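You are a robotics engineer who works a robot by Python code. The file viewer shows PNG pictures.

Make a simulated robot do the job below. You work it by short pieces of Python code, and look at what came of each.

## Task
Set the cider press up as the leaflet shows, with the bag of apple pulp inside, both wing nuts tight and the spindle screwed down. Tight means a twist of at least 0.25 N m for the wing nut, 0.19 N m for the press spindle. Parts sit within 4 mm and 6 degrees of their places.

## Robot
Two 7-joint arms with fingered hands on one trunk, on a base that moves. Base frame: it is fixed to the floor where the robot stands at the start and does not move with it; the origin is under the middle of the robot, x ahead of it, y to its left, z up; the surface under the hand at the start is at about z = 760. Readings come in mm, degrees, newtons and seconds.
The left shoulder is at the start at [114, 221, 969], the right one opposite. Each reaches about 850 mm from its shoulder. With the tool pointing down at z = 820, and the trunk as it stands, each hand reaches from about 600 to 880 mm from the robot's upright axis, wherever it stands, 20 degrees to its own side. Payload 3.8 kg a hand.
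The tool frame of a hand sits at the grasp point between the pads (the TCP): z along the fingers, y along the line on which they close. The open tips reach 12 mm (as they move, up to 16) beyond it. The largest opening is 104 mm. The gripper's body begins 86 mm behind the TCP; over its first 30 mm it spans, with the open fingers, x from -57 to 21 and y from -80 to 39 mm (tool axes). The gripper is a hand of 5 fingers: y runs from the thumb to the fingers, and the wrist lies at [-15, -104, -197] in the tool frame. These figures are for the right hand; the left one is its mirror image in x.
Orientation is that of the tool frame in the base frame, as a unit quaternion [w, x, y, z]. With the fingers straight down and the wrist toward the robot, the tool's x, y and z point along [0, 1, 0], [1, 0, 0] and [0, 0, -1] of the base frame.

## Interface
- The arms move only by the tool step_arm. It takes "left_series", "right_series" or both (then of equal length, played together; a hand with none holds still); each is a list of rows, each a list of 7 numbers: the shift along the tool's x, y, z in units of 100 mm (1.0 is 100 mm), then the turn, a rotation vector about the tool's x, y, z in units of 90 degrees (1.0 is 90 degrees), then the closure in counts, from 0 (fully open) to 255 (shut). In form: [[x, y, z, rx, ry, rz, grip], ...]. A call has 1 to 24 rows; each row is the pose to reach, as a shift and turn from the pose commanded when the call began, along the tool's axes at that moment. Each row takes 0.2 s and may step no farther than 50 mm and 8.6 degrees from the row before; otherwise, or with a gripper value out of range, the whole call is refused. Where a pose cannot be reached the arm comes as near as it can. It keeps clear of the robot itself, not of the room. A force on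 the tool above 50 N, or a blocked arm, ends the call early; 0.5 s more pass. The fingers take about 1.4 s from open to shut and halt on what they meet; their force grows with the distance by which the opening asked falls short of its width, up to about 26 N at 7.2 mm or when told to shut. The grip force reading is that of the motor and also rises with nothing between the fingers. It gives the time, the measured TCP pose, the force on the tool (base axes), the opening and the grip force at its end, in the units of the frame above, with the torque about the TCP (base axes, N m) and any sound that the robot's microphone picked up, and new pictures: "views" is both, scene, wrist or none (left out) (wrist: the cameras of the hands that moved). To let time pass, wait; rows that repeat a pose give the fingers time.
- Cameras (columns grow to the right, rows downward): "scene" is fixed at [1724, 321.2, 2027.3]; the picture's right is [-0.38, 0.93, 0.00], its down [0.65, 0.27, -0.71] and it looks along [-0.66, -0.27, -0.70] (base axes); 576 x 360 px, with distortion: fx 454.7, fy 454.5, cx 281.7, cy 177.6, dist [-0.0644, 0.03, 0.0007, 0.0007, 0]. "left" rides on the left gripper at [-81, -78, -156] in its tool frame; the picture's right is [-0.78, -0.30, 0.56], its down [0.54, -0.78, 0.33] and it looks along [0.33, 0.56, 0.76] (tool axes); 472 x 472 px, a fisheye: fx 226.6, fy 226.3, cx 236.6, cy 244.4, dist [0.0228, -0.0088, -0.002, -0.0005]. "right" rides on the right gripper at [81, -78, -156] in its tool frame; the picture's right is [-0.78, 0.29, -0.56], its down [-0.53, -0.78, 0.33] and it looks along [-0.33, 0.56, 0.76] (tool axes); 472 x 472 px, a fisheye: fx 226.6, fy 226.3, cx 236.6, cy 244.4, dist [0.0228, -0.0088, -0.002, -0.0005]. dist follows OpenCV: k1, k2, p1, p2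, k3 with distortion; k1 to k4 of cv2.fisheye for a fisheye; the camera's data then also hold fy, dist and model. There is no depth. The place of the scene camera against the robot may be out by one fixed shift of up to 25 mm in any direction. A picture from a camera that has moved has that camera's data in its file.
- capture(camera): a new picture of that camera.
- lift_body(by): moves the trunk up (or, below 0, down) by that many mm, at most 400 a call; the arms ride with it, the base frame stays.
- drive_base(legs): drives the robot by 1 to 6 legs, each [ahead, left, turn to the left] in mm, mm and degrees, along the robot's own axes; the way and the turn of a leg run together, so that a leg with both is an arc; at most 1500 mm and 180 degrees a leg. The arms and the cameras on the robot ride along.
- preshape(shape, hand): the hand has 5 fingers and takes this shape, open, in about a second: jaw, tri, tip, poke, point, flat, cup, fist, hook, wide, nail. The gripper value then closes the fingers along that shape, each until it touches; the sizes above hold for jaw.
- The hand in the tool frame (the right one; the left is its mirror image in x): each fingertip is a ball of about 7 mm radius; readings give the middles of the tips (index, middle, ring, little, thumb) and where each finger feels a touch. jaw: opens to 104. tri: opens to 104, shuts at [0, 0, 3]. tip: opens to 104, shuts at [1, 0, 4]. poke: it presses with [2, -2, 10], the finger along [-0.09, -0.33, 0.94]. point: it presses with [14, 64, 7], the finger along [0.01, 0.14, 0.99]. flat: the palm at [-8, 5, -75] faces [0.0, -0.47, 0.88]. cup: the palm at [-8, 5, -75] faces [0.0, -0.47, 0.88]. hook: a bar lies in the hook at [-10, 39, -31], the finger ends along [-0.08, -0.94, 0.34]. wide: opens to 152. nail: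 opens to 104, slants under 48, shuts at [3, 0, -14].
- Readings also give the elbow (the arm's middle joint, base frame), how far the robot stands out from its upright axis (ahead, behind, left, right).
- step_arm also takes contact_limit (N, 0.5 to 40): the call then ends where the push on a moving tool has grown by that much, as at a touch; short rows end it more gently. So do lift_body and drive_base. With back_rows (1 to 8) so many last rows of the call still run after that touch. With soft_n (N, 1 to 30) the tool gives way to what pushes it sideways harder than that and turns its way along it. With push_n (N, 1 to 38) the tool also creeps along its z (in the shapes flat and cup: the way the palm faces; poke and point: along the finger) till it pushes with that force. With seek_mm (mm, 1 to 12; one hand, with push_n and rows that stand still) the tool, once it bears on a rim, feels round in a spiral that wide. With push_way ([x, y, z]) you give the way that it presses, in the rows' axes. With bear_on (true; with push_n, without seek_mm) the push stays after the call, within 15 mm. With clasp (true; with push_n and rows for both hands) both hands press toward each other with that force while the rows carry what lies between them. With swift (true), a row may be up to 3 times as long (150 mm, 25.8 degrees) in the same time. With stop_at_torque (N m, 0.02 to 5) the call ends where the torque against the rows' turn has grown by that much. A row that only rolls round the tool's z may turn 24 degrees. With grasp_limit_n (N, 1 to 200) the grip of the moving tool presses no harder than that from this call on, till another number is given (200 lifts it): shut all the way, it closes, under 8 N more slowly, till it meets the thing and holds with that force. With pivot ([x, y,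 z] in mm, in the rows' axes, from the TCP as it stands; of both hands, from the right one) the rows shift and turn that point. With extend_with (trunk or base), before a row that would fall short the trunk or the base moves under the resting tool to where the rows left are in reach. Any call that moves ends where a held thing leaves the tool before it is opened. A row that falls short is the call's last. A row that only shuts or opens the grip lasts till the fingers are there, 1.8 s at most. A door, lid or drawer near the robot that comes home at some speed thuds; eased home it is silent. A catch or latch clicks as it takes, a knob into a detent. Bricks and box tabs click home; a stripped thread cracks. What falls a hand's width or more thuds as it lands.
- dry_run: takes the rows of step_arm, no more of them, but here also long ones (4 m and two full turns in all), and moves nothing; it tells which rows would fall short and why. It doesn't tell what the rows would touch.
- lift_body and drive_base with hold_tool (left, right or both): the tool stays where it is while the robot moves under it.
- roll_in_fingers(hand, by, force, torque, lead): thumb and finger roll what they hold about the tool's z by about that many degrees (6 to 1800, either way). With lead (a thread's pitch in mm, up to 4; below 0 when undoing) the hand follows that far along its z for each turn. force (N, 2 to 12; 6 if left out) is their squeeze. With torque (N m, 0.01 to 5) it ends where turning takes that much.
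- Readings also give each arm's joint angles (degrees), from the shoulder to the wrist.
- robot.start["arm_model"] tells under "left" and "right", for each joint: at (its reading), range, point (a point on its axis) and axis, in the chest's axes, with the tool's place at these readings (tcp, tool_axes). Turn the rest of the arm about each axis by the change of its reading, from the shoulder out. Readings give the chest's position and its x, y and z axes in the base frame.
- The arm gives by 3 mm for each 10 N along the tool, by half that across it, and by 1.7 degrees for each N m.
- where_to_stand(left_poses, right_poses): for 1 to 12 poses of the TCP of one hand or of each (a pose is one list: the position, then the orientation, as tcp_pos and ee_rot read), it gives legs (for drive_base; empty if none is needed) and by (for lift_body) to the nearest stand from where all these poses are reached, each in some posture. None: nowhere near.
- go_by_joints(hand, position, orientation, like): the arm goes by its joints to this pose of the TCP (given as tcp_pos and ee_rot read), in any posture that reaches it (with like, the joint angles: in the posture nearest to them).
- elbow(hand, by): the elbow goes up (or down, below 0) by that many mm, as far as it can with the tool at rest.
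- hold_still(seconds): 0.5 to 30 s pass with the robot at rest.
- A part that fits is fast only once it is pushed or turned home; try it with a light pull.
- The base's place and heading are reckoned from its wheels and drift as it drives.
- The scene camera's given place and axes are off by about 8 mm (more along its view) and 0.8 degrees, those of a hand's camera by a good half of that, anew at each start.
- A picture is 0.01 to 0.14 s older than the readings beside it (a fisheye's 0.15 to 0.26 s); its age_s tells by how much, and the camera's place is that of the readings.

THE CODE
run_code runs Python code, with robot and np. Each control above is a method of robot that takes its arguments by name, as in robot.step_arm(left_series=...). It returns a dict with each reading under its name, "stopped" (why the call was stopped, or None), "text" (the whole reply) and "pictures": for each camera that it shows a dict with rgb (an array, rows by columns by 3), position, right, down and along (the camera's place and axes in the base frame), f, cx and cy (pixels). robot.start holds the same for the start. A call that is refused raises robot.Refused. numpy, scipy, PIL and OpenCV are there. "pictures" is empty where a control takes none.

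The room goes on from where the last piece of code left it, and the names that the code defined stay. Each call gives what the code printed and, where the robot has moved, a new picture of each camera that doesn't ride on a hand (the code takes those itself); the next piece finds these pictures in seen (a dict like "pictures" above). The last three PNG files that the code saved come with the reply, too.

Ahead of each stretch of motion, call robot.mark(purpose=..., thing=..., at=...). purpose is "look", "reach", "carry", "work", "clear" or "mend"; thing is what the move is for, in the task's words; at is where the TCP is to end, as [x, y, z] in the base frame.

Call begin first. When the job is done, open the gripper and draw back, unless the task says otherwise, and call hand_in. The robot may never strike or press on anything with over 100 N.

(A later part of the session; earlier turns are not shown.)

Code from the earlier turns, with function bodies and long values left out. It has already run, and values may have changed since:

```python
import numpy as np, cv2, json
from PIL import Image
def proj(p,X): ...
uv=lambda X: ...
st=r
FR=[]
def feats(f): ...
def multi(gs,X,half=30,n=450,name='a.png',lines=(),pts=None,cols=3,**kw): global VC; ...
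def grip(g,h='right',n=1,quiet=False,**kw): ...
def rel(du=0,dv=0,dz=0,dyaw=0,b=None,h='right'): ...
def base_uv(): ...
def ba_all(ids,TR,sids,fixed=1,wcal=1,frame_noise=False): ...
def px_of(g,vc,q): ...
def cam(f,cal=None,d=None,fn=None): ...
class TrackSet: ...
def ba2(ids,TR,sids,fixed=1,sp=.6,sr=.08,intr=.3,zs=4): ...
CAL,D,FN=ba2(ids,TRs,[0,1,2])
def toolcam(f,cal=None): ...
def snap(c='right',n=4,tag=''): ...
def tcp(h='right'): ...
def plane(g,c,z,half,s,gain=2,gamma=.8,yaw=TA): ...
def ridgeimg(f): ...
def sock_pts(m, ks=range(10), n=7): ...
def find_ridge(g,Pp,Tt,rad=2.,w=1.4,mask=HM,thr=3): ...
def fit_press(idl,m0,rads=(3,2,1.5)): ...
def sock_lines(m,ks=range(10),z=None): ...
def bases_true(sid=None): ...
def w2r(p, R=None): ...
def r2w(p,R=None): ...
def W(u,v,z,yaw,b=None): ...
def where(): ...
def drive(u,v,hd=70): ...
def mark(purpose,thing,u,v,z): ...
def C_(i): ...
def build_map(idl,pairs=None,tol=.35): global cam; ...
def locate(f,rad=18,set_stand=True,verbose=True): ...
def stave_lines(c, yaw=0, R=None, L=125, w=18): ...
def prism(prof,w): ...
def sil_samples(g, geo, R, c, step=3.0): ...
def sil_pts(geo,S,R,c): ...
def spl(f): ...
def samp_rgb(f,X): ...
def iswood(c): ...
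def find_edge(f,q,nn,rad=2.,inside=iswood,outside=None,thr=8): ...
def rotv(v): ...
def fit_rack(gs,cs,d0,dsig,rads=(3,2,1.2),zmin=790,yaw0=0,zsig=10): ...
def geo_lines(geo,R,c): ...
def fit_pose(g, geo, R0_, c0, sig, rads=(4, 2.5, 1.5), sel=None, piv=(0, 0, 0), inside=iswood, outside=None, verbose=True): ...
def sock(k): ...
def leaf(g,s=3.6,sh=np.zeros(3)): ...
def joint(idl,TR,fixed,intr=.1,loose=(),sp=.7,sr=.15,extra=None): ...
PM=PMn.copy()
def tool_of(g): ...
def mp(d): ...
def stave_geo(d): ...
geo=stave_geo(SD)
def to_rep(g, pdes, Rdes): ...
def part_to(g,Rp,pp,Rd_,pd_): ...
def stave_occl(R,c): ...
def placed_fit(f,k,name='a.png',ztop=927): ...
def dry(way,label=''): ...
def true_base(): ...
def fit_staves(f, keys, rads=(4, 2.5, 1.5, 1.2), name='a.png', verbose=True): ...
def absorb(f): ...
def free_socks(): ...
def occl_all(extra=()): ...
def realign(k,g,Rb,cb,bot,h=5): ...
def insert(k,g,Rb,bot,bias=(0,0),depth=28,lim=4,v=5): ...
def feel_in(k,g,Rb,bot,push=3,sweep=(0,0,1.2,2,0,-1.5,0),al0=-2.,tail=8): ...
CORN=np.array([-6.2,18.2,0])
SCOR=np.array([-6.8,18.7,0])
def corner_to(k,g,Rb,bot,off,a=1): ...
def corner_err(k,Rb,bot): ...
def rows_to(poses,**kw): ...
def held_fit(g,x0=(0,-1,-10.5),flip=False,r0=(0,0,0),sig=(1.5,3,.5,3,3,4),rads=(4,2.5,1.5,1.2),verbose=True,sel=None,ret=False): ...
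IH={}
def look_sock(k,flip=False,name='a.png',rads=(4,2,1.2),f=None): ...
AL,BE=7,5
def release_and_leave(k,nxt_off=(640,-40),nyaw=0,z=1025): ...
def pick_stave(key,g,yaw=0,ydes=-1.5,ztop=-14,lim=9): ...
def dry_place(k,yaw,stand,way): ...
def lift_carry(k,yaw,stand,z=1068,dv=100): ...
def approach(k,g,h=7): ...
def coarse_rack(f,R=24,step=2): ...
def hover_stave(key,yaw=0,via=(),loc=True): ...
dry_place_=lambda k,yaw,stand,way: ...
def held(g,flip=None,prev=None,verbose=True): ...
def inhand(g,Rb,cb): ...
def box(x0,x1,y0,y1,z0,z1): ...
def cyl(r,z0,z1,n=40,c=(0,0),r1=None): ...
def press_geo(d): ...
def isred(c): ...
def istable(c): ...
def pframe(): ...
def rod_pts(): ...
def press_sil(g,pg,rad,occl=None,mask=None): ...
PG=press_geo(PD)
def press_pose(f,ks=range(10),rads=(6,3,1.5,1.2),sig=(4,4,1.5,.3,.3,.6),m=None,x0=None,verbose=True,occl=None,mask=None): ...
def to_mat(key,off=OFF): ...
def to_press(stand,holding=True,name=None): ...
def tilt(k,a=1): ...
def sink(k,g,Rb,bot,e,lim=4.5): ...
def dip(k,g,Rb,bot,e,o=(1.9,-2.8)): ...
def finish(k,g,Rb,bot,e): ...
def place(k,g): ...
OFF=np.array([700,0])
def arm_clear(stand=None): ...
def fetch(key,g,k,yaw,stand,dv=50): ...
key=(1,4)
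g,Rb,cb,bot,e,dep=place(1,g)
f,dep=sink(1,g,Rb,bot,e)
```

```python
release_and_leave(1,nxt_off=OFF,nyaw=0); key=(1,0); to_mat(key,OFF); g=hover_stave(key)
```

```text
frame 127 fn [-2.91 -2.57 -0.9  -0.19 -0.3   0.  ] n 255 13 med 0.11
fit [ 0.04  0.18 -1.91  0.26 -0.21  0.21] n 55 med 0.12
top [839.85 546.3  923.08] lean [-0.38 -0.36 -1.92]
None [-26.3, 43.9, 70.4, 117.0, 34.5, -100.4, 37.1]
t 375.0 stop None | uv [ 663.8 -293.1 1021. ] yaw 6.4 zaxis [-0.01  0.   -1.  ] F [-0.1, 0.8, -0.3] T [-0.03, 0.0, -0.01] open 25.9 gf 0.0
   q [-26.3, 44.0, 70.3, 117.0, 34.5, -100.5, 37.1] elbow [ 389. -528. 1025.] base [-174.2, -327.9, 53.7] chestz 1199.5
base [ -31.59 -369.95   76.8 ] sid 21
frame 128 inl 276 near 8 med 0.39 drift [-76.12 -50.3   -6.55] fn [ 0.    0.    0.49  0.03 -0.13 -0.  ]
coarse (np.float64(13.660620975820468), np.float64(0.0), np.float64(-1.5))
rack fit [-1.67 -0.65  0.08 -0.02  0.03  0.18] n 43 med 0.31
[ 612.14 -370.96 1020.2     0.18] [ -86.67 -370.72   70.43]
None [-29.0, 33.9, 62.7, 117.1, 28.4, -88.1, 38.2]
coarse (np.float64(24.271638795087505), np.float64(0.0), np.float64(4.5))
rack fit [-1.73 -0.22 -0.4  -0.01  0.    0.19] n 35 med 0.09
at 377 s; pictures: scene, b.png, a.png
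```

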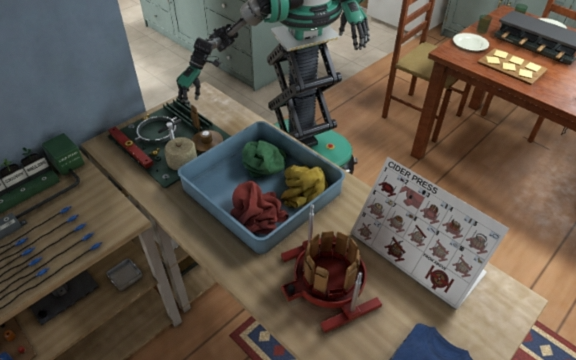

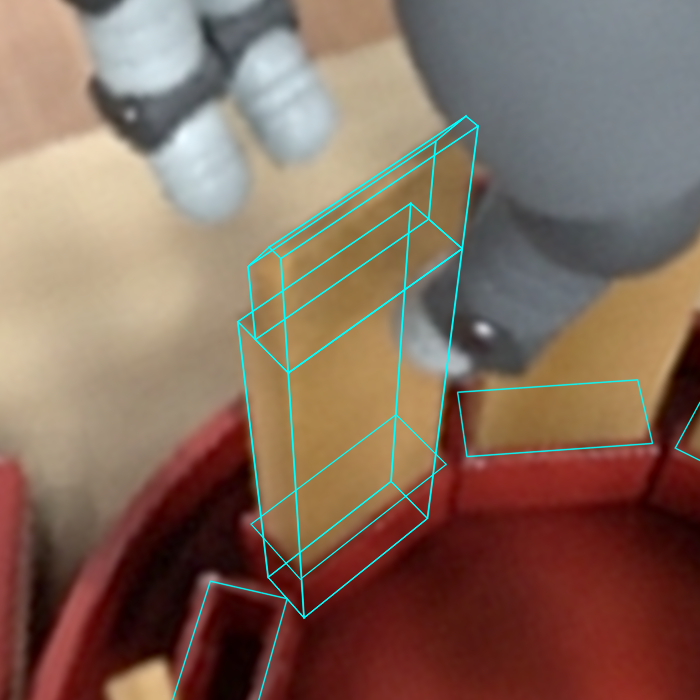

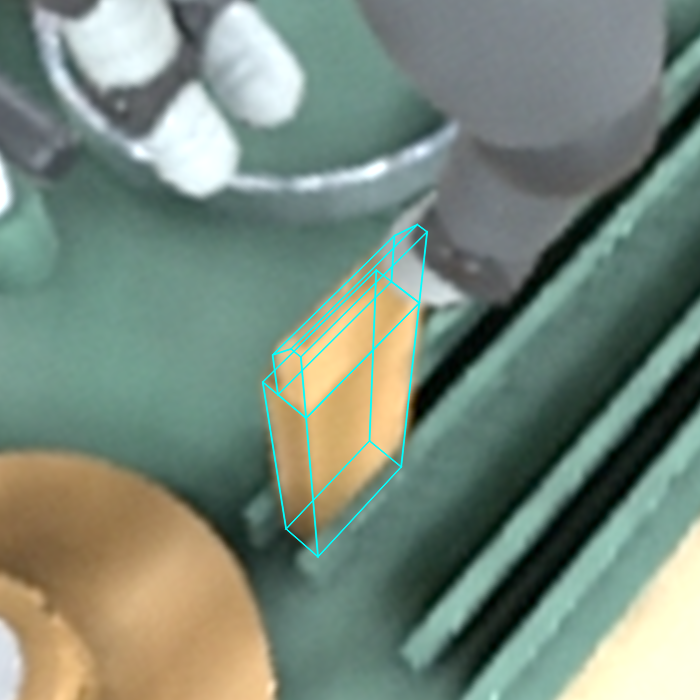

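```python
print(AL,BE)
g=fetch(key,g,2,53,(30,400),dv=30)
```

```text
7 5
at [ 607.77 -378.26  878.29   -0.29] [[7.6, 3.4, 5.9], [-6.3, 6.9, 10.2], None, None, [-0.3, -6.7, 2.8]] 8.3
ZT -14.710128828046777
None [[9.4, 0.9, 4.2], [-9.5, 4.9, 8.9], None, None, [-1.2, -5.4, 4.4]] [-9.4, 83.1, 36.3, 73.0, 79.8, -71.5, -4.8]
 4 every row is in reach
elbow [ 530.  281. 1171.] to leaflet 202 lowest over table 1171
t 389.1 stop None | uv [ 754.1  690.  1074.5] yaw 59.7 zaxis [ 0.  0. -1.] F [-0.9, -0.6, -0.6] T [-0.04, 0.03, -0.01] open 1.7 gf 9.7
   q [-9.2, 82.6, 36.5, 73.3, 79.3, -71.4, -4.9] elbow [ 508.  350. 1169.] base [157.3, 378.4, 54.1] chestz 1201.3
   >> right_touch: [[7.5, 1.9, 3.6], [-8.7, 2.2, 3.9], -, -, [-0.3, -6.6, 3.9]]
base [ -3.77 409.78  77.2 ] sid 22
frame 131 fn [-10.84 -11.8    0.88  -0.18  -0.09  -0.19] n 236 13 med 0.19
[ 804.21  581.19 1072.37   53.22] [ 19.87 388.93  70.64]
held: top [ -0.3    1.15 -14.9 ] foot [  0.14  -5.66 114.94] rot [0.25 3.97 2.87] n 61 19 score 66.6
at 389 s; pictures: scene, b.png
```

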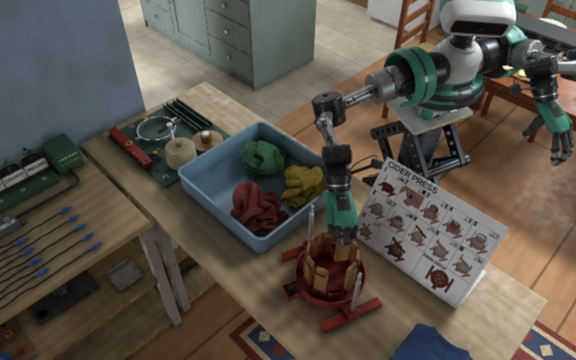

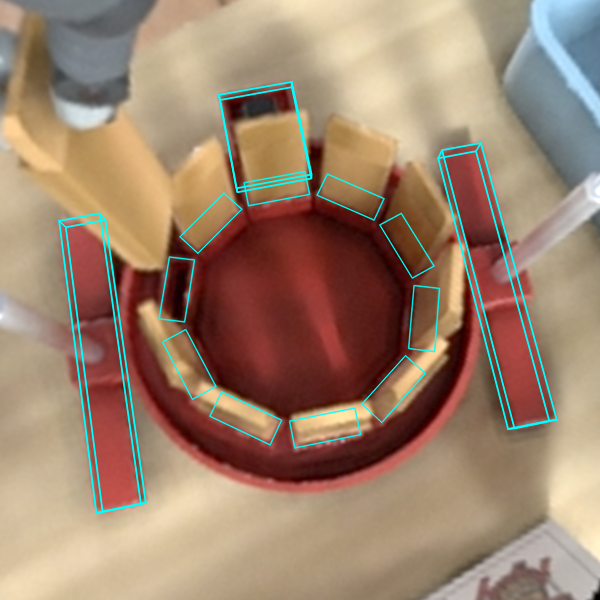

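```python
BE=3.5
g,Rb,cb,bot,e=approach(2,g)
```

```text
None [0.6, 0.7, -0.9] [-12.8, 57.4, 38.7, 86.1, 58.2, -54.4, -5.4]
frame 132 fn [ 0.3   1.47 -1.34 -0.06  0.01  0.09] n 205 4 med 0.1
held: top [ -0.46   0.93 -14.66] foot [  1.65  -6.09 115.16] rot [ 0.91  4.07 -1.02] n 36 6 score 35.5
foot - socket (out, along, up) [1.3  1.05 7.1 ] turn [-2.36 -7.21 -3.02]
corner - socket corner [2.96 0.82 5.63]
at 392 s; pictures: scene, a.png
```

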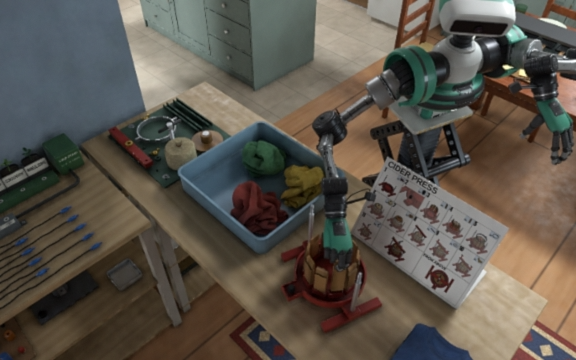

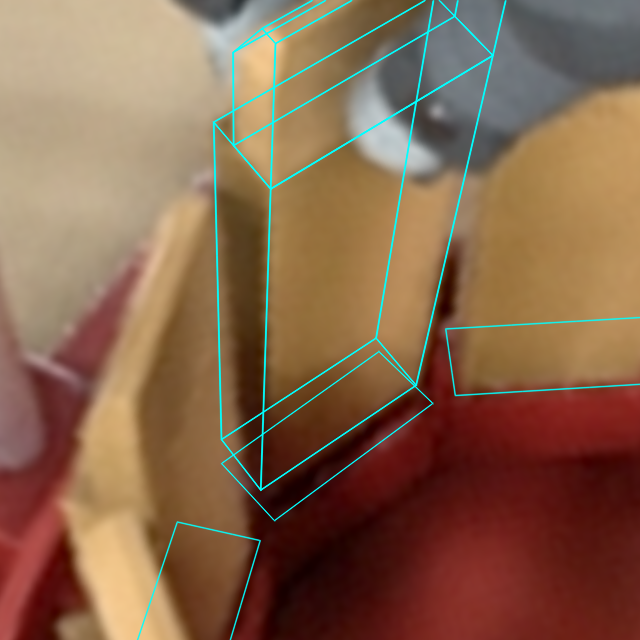

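```python
print(IH)
g0=C_(131); IH0=dict(IH); IH.clear(); Rb0,cb0,bot0=held(g0); tp0,tR0=tool_of(g0); tp,tR=tool_of(g)
Rb1=tR@tR0.T@Rb0; cb1=tp+tR@tR0.T@(cb0-tp0); bot1=tp+tR@tR0.T@(bot0-tp0)
print(corner_err(2,Rb1,bot1))
multi([g,g],bot+[0,0,10],36,640,'a.png',gain=4.5)
im1=np.array(Image.open('a.png'))
multi([g],bot+[0,0,10],36,640,'b.png',gain=4.5,lines=geo_lines(geo,Rb1,cb1)+sock_lines(PM))
im1[:,640:]=np.array(Image.open('b.png')); Image.fromarray(im1).save('a.png')
```

```text
{'x0': array([ -0.46,   0.93, -14.66]), 'r0': array([ 0.91,  4.07, -1.02])}
held: top [ -0.3    1.15 -14.9 ] foot [  0.14  -5.66 114.94] rot [0.25 3.97 2.87] n 61 19 score 66.6
corner - socket corner [ 2.09 -1.09  5.61]
[ 2.09 -1.09  5.61]
at 392 s; pictures: b.png, a.png
```

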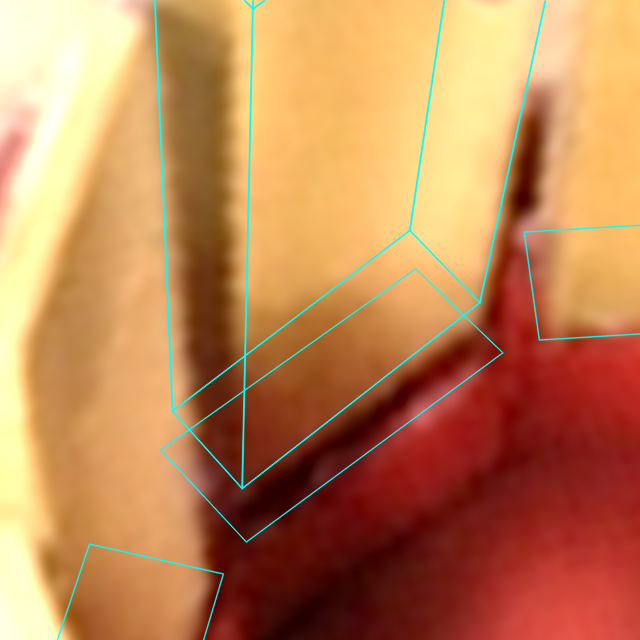

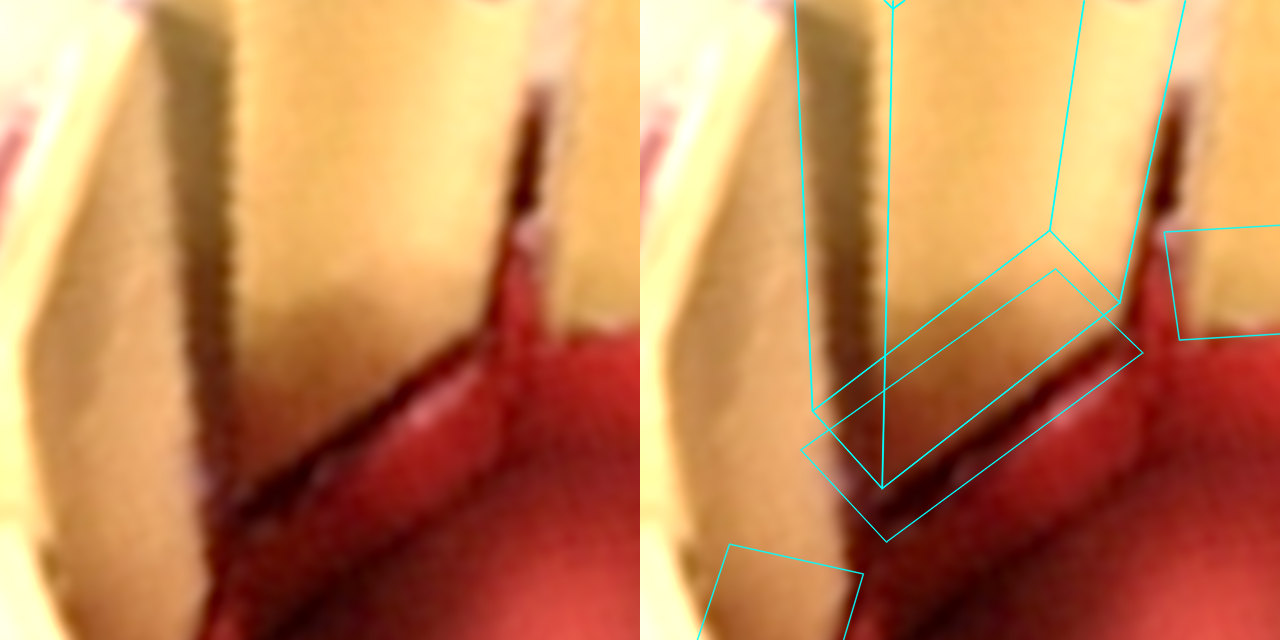

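```python
IH.clear(); IH.update(IH0)
g,Rb,cb,bot,e=dip(2,g,Rb,bot,e,o=(1.9,-2.2))
multi([g],bot+[0,0,10],36,640,'b.png',gain=4.5,lines=geo_lines(geo,Rb,cb)+sock_lines(PM))
```

```text
stopped in row 5 (right hand F [0.6, 0.2, -0.7] z 938.6 []
frame 133 fn [ 0.49  1.89 -1.55 -0.23  0.02 -0.11] n 186 0 med 0.1
held: top [ -0.08   1.34 -14.48] foot [  1.83  -7.   115.26] rot [ 0.84  4.65 -0.22] n 42 8 score 41.7
foot - socket (out, along, up) [-0.02 -1.79  1.67] turn [-3.43 -6.35  1.36]
corner - socket corner [ 0.25 -2.49 -0.12]
at 394 s; pictures: scene, a.png, b.png
```

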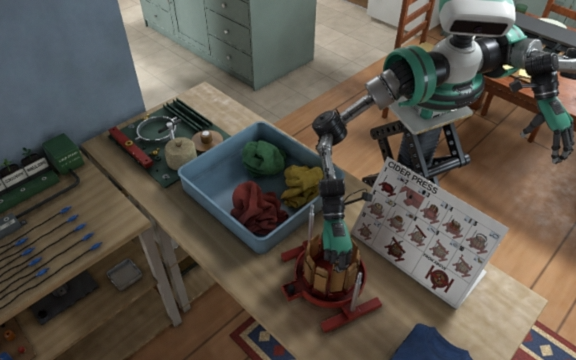

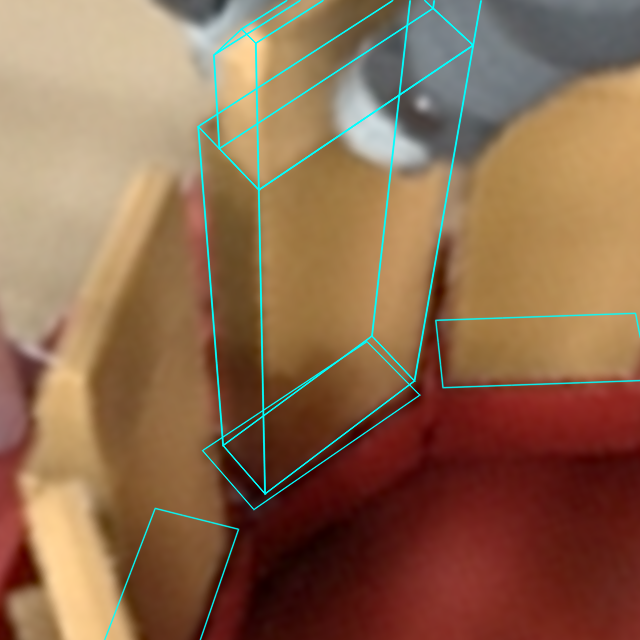

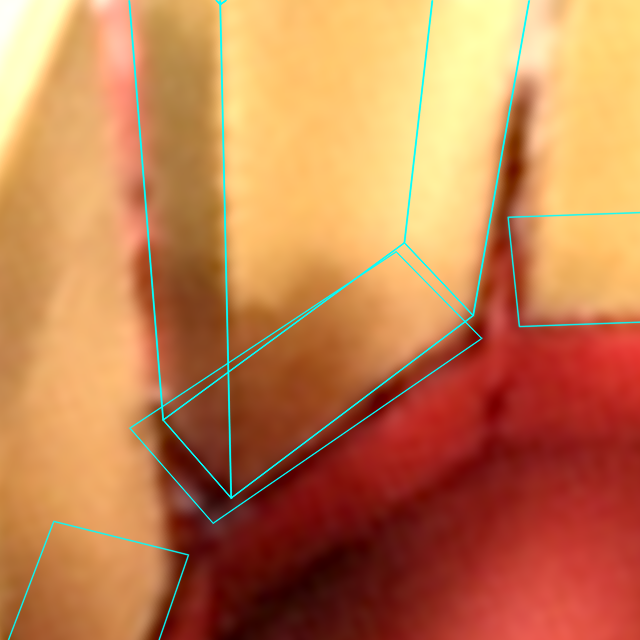

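```python
k=2
ps=[corner_to(k,g,Rb,bot,o,a) for o,a in (([1.3,-2.0,0],1),([1.3,-1.6,-1.1],1),([.7,-.6,-1.6],1),([.1,.3,-2],1),([0,.5,-3.2],1),([0,.4,-4.8],.9),([0,.3,-6.5],.6),([.2,0,-9],.3),([.6,-.5,-14],0),([.6,-.5,-19],0),([.6,-.5,-24],0),([.6,-.5,-29],0))]
z0=tcp()[0][2]; r=rows_to(ps,contact_limit=4.5); print(r['stopped'])
f=snap(n=3,tag='sunk'); dep=(bot-sock(k)[0])[2]-(z0-f['tp'][2]); print('TCP z',round(f['tp'][2],1),'foot about',round(dep,1))
gg=cam(f,fn=FN[g['i']]); multi([gg],sock(k)[0]+[0,0,20],50,500,'b.png',gain=3)
```

```text
stopped in row 8 (right hand F [-0.1, 0.0, -0.5] z 937.0 []
stopped in row 8 (right hand): the force on the tool changed by as much as was asked; the commanded pose now lies on the row's line, as far along as the tool got
TCP z 937.7 foot about 2.1
at 396 s; pictures: scene, b.png
```

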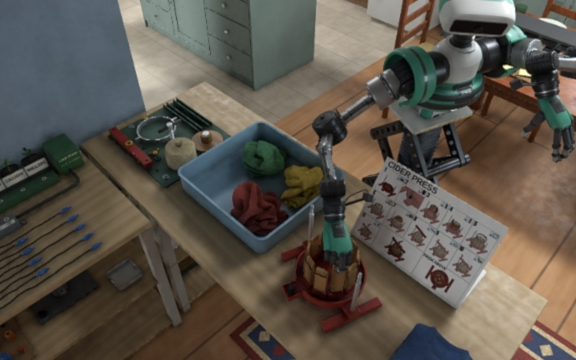

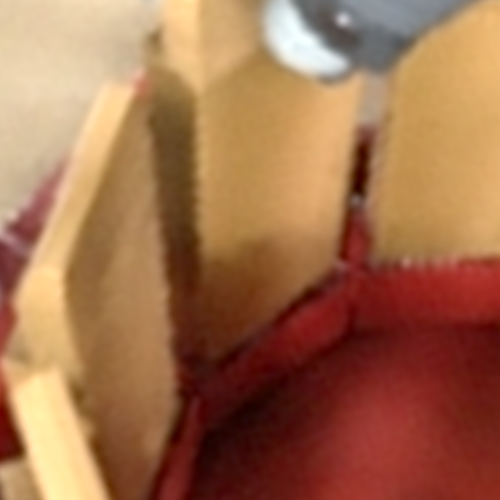

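```python
g,Rb,cb,bot=look_sock(2); e=corner_err(2,Rb,bot); print(st['right_touch'])
multi([g,g],bot+[0,0,6],30,640,'a.png',gain=5)
im1=np.array(Image.open('a.png'))
multi([g],bot+[0,0,6],30,640,'b.png',gain=5,lines=geo_lines(geo,Rb,cb)+sock_lines(PM))
im1[:,640:]=np.array(Image.open('b.png')); Image.fromarray(im1).save('a.png')
multi([g],np.r_[PM[:2],850],150,800,'b.png',gain=2.5,lines=geo_lines(geo,Rb,cb)+sock_lines(PM)+geo_lines(PG[1:4],*pframe()))
```

```text
frame 135 fn [ 0.02  2.02 -2.26 -0.16 -0.03 -0.14] n 199 0 med 0.1
held: top [  0.63   1.67 -14.52] foot [  1.71  -7.14 115.2 ] rot [0.51 4.85 1.28] n 37 4 score 34.9
foot - socket (out, along, up) [-0.11 -0.09  1.31] turn [-3.28 -5.28  2.01]
corner - socket corner [-0.07 -0.86 -0.32]
[[9.0, 1.4, 4.2], [-9.5, 2.4, 4.6], None, None, [-0.1, -6.3, 3.6]]
at 396 s; pictures: a.png, b.png
```

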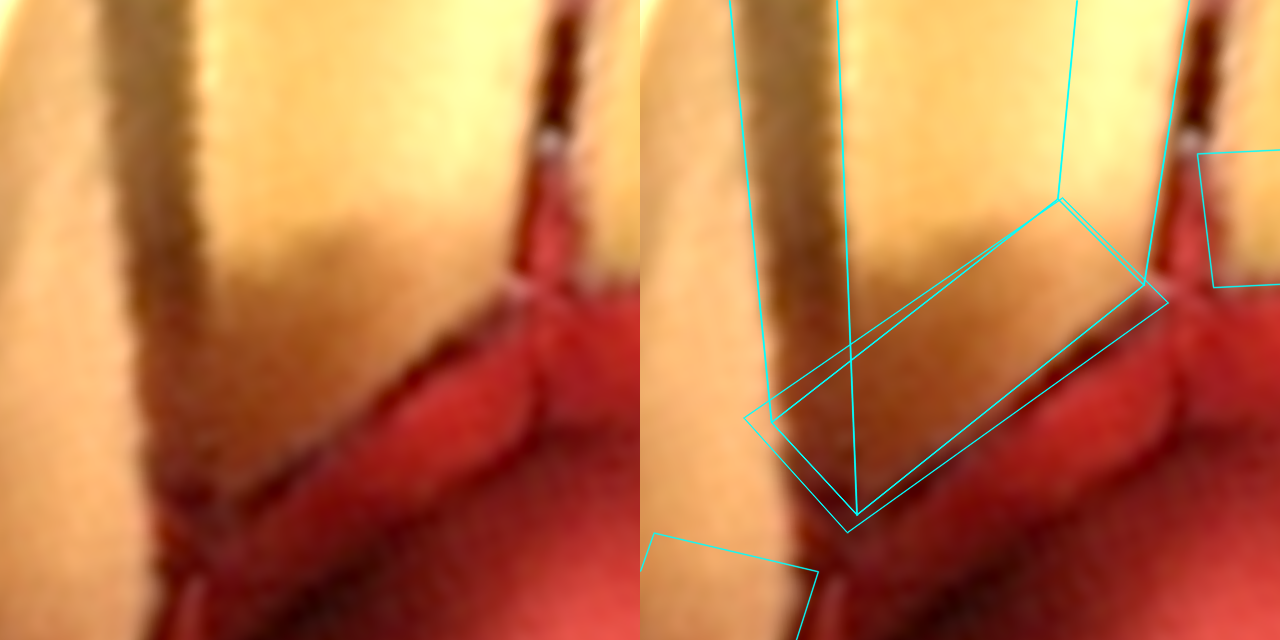

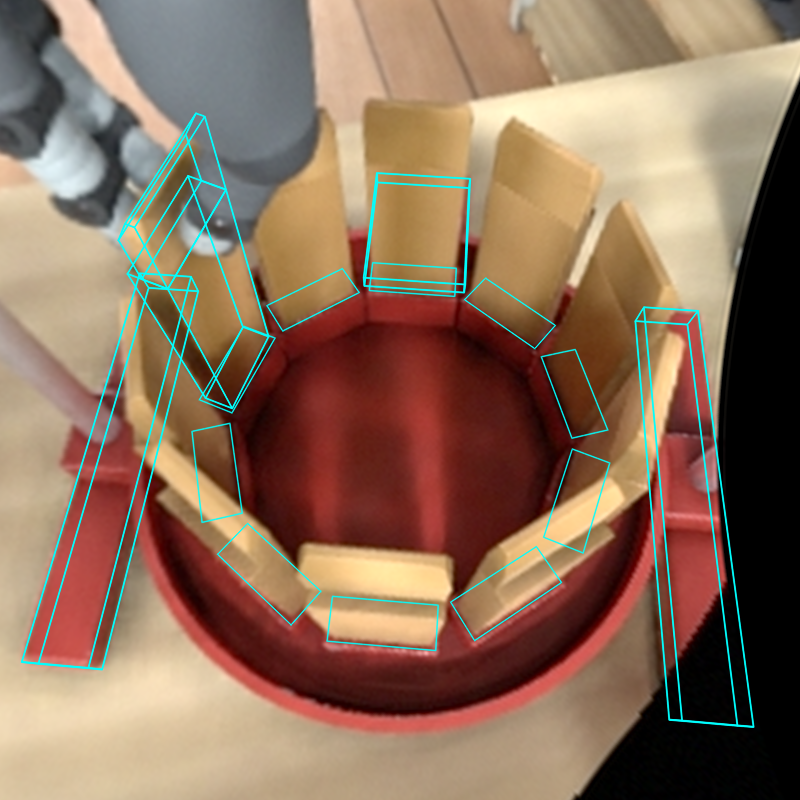

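```python
import cv2
def rect(g,c,R,hx=16,hy=28,s=12,gain=5,lines=(),gam=1):
    # picture of the plane through c: right = -y of R, up = +x of R
    ys=np.arange(hy,-hy,-1/s); xs=np.arange(hx,-hx,-1/s); X,Y=np.meshgrid(xs,ys,indexing='ij')
    P_=c+X[...,None]*R[:,0]+Y[...,None]*R[:,1]; q=proj(g,P_.reshape(-1,3)).reshape(*X.shape,2).astype(np.float32)
    im=cv2.remap(FR[g['i']]['f32'],q[...,0],q[...,1],cv2.INTER_CUBIC); im=np.clip(255*(np.maximum(im,0)*gain/255)**gam,0,255).astype(np.uint8).copy()
    for L in lines:
        p=np.array([[(hy-y)*s,(hx-x)*s] for x,y in L]); cv2.polylines(im,[np.round(p*16).astype(np.int32)],False,(0,255,255),1,cv2.LINE_AA,4)
    return im
cs_,Rs_=sock(2); print(SCOR,CORN)
bx=[[(-6.4,-18.4),(6.4,-18.4),(6.4,18.4),(-6.4,18.4),(-6.4,-18.4)]]
ims=[rect(C_(i),cs_,Rs_,hx=16,hy=28,s=11,gain=5,lines=bx) for i in (131,132,133,135)]
cs0,Rs0=sock(0); cs1,Rs1=sock(1)
ims+=[rect(C_(117),cs0,Rs0,16,28,11,4,bx),rect(C_(127),cs1,Rs1,16,28,11,4,bx)]
Image.fromarray(np.vstack([np.hstack(ims[i:i+2]) for i in (0,2,4)])).save('a.png')
```

```text
[-6.8 18.7  0. ] [-6.2 18.2  0. ]
at 396 s; pictures: a.png
```

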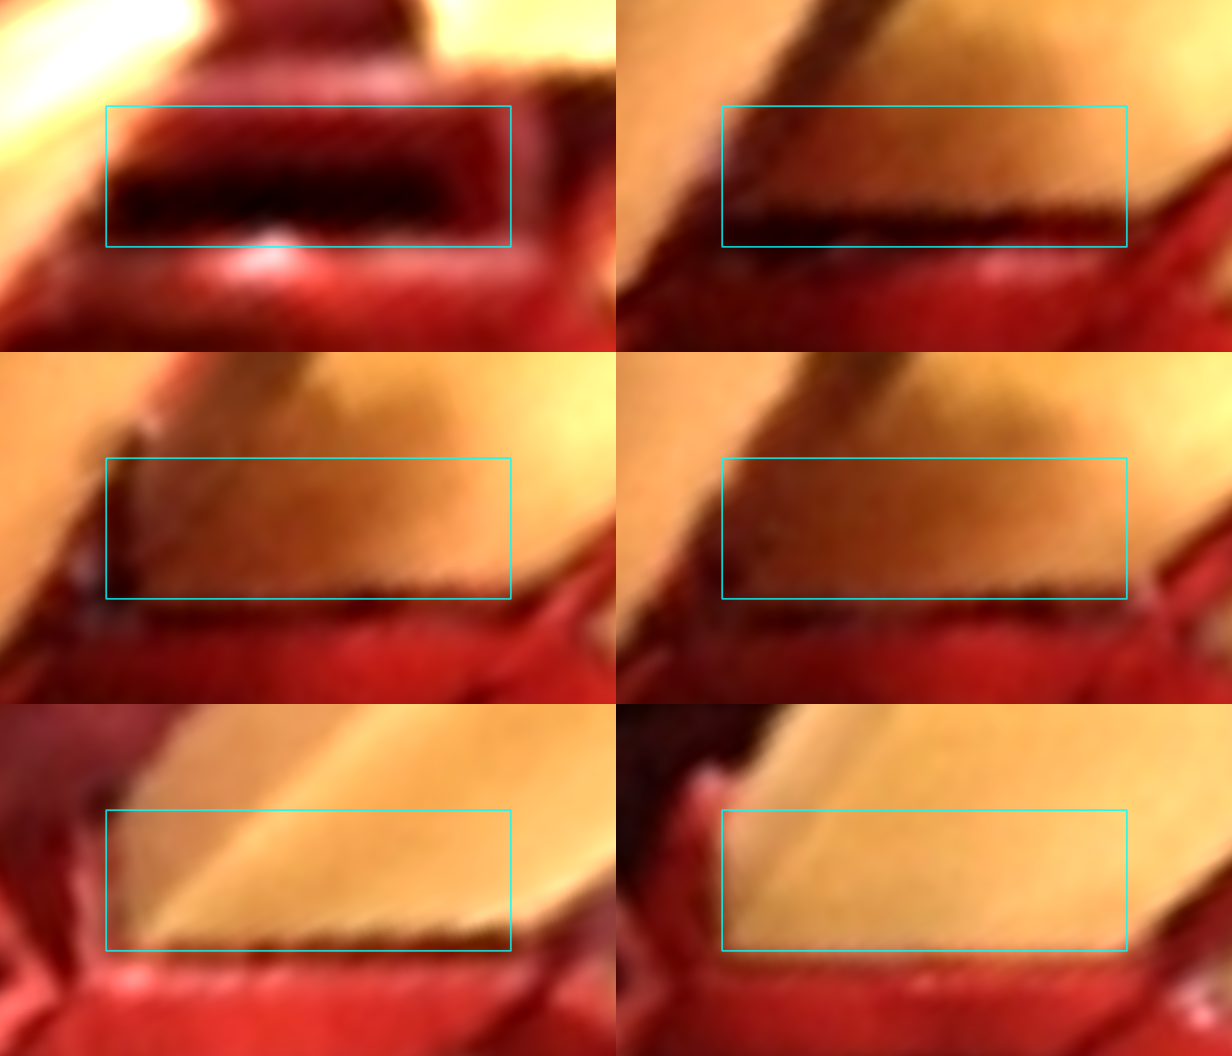

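```python
AL,BE=11,4.5
mark('mend','stave',*uv(cs_)[:2],915)
ps=[corner_to(2,g,Rb,bot,o,a) for o,a in (([0,-.9,2],.6),([2,-2,2.6],.85),([3,-2.4,2.2],1),([3,-2.4,0],1),([3,-2.4,-1.3],1),([3,-2.4,-2],1))]
r=rows_to(ps,contact_limit=3.5)
g,Rb,cb,bot=look_sock(2); e=corner_err(2,Rb,bot)
Image.fromarray(rect(g,cs_,Rs_,hx=18,hy=30,s=14,gain=5,lines=bx)).save('b.png')
```

```text
None F [0.5, 0.5, -0.7] z 935.3 []
frame 136 fn [ 0.14  2.72 -1.09 -0.14  0.13  0.01] n 180 0 med 0.1
held: top [ -0.18   1.5  -14.6 ] foot [  1.83  -7.09 115.12] rot [0.89 4.75 0.02] n 47 7 score 47.3
foot - socket (out, along, up) [ 2.33 -1.24  1.24] turn [ -3.64 -10.86  -0.36]
corner - socket corner [ 3.27 -1.77 -1.07]
at 398 s; pictures: scene, a.png, b.png
```

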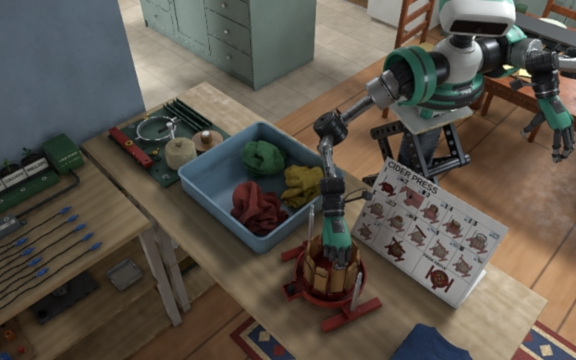

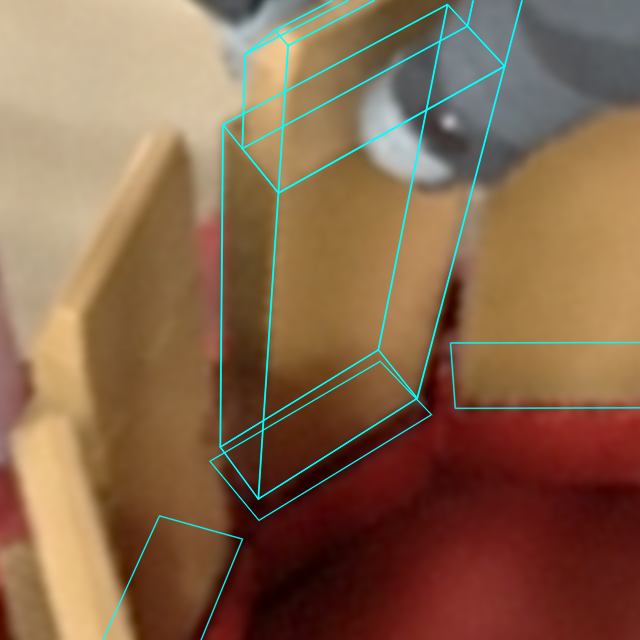

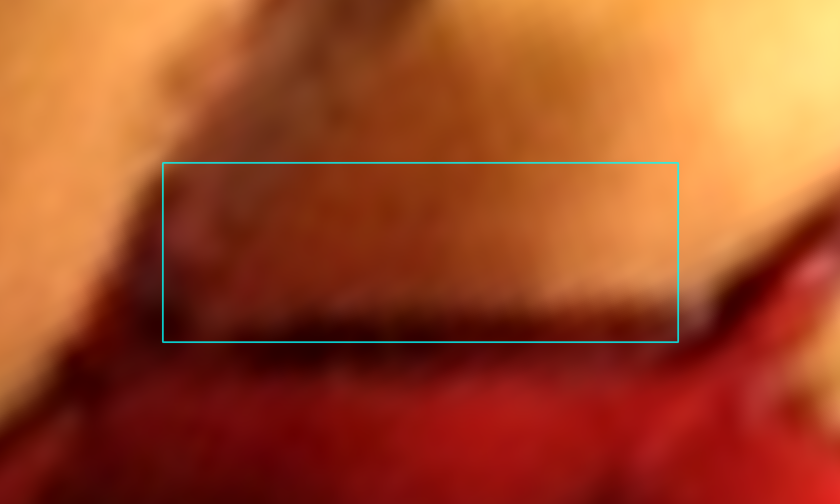

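```python
mark('carry','stave',*uv(cs_)[:2],915)
ps=[corner_to(k,g,Rb,bot,o,a) for o,a in (([2.2,-1.2,-1.9],1),([1,-.4,-2.4],1),([0,.5,-2.8],1),([-.4,.9,-3.7],.92),([-.3,.7,-5],.75),([0,.4,-6.8],.5),([.2,0,-9],.25),([.6,-.5,-14],0),([.6,-.5,-19],0),([.6,-.5,-24],0),([.6,-.5,-29],0))]
z0=tcp()[0][2]; r=rows_to(ps,contact_limit=4.5)
f=snap(n=3,tag='sunk'); dep=(bot-sock(k)[0])[2]-(z0-f['tp'][2]); print('TCP z',round(f['tp'][2],1),'foot about',round(dep,1))
gg=cam(f,fn=FN[g['i']]); multi([gg],sock(k)[0]+[0,0,20],50,500,'b.png',gain=3)
```

```text
stopped in row 8 (right hand F [0.8, 0.0, 0.1] z 938.7 []
TCP z 937.1 foot about 3.4
at 400 s; pictures: scene, b.png
```

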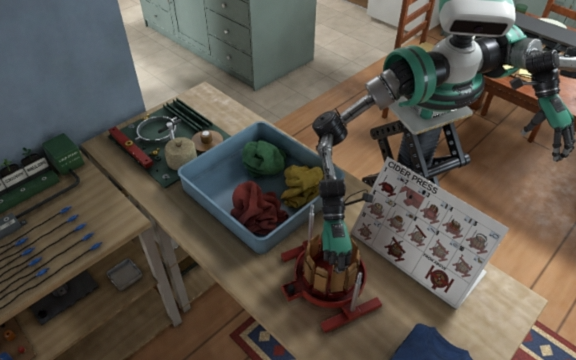

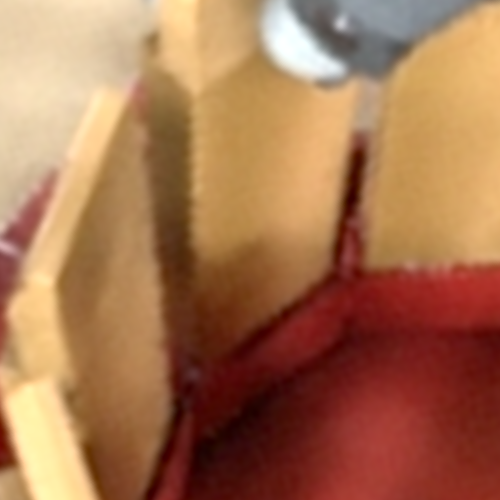

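```python
g,Rb,cb,bot=look_sock(2); e=corner_err(2,Rb,bot); print(st['right_touch'],st['right_force'])
f=snap(n=14,tag='sock2 long'); FN[f['i']]=FN[g['i']].copy(); g2=C_(f['i'])
a=rect(g2,cs_,Rs_,hx=20,hy=62,s=10,gain=3,lines=bx,gam=.7); b=rect(C_(131),cs_,Rs_,hx=20,hy=62,s=10,gain=2,lines=bx,gam=.7); c=rect(C_(132),cs_,Rs_,hx=20,hy=62,s=10,gain=3,lines=bx,gam=.7)
Image.fromarray(np.vstack([a,b,c])).save('b.png')
```

```text
frame 138 fn [ 0.82  2.63 -2.04 -0.24 -0.01 -0.14] n 195 0 med 0.09
held: top [  1.21   1.74 -14.62] foot [  2.31  -7.82 115.04] rot [0.53 5.18 1.66] n 38 6 score 37.7
foot - socket (out, along, up) [0.21 0.   0.92] turn [-3.03 -5.4   1.6 ]
corner - socket corner [ 0.38 -0.72 -0.65]
[[7.7, 0.7, 4.0], [-8.9, 2.1, 3.6], None, None, [0.3, -6.2, 4.4]] [0.8, 0.0, 0.1]
at 400 s; pictures: a.png, b.png
```

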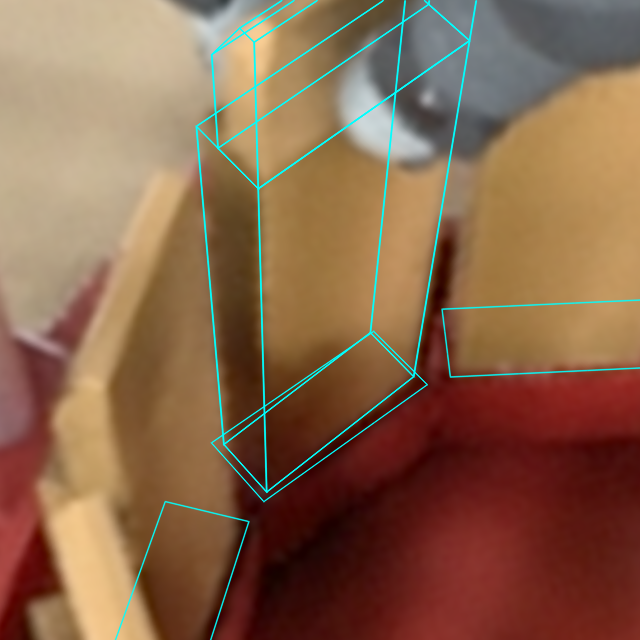

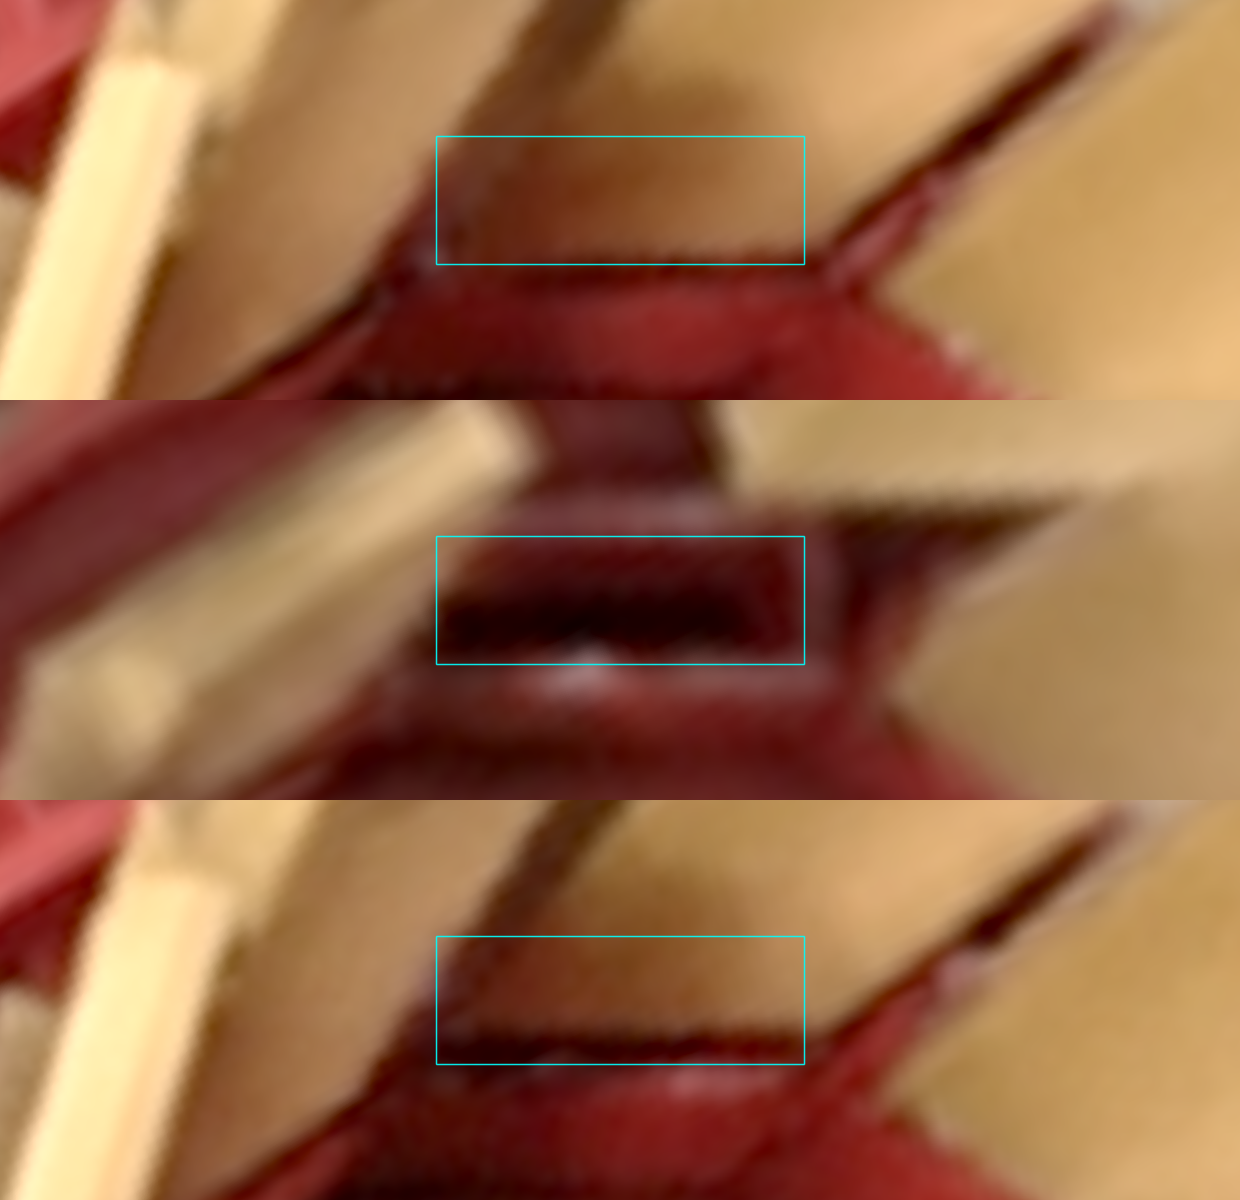

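```python
AL,BE=11.5,5.2
mark('mend','stave',*uv(cs_)[:2],915)
ps=[corner_to(k,g,Rb,bot,o,a) for o,a in (([.6,-.4,-1.2],.75),([.6,.5,-1.9],1),([.4,1.6,-2.1],1),([.2,2.4,-2.4],1),([0,2.5,-3.4],.95),([0,2.3,-5],.8),([0,2,-7],.55),([.2,1.6,-9.5],.3),([.6,1,-14],0),([.6,1,-19],0),([.6,1,-24],0),([.6,1,-29],0))]
z0=tcp()[0][2]; r=rows_to(ps,contact_limit=4.5)
f=snap(n=3,tag='sunk'); dep=(bot-sock(k)[0])[2]-(z0-f['tp'][2]); print('TCP z',round(f['tp'][2],1),'foot about',round(dep,1))
gg=cam(f,fn=FN[g['i']]); multi([gg],sock(k)[0]+[0,0,20],50,500,'b.png',gain=3)
```

```text
stopped in row 8 (right hand F [0.0, 0.3, -0.4] z 936.8 []
TCP z 937.1 foot about 0.9
at 403 s; pictures: scene, b.png
```

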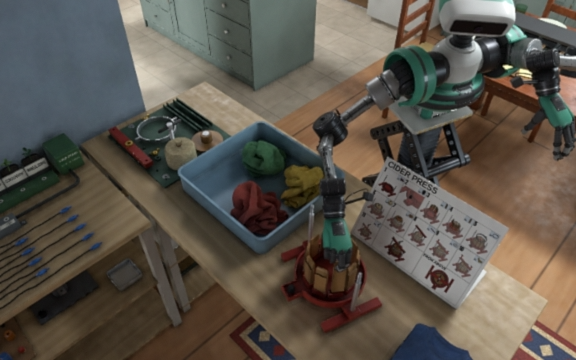

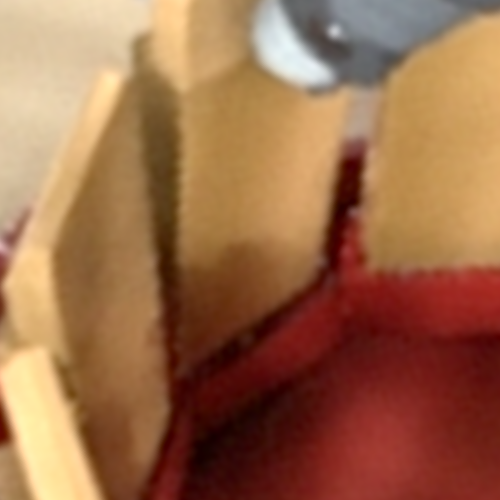

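```python
f=snap(n=14,tag='sock2 long'); g,Rb,cb,bot=look_sock(2,f=f); e=corner_err(2,Rb,bot); print(st['right_touch'],st['right_force'],st['right_fingertips'])
tp,tR=tool_of(g); print('tips in socket frame',[np.round(Rs_.T@(tp+tR@np.array(t)-cs_),1) for t in st['right_fingertips']])
a=rect(g,cs_,Rs_,hx=20,hy=62,s=10,gain=3,lines=bx,gam=.7); b=rect(g2,cs_,Rs_,hx=20,hy=62,s=10,gain=3,lines=bx,gam=.7); c=rect(C_(136),cs_,Rs_,hx=20,hy=62,s=10,gain=3,lines=bx,gam=.7)
Image.fromarray(np.vstack([a,b,c])).save('b.png')
Image.fromarray(cv2.resize(np.clip(f['f32']*1.8,0,255).astype(np.uint8),None,fx=2.2,fy=2.2,interpolation=cv2.INTER_CUBIC)).save('c.png')
```

```text
frame 141 fn [ 1.52  1.73 -1.69 -0.28  0.02 -0.09] n 192 0 med 0.09
held: top [  1.24   1.84 -14.6 ] foot [  1.74  -7.73 115.06] rot [0.25 5.18 0.99] n 33 6 score 33.6
foot - socket (out, along, up) [1.45 2.71 1.81] turn [-2.94 -7.55  0.05]
corner - socket corner [2.15 2.16 0.07]
[[9.0, 1.0, 3.8], [-9.8, 1.9, 4.1], None, None, [-1.0, -5.6, 4.2]] [0.0, 0.3, -0.4] [[9.2, 6.5, 3.9], [-8.8, 6.6, 3.9], [-25.0, -4.9, -65.6], [-37.1, -6.0, -69.5], [0.4, -11.4, 3.5]]
tips in socket frame [array([ -9. ,  16.2, 112.8]), array([ -9.3,  -1.8, 113.8]), array([-36.1, -14. , 179.8]), array([-38.3, -25.8, 184. ]), array([-26.7,   7.6, 109.7])]
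at 403 s; pictures: a.png, b.png, c.png
```

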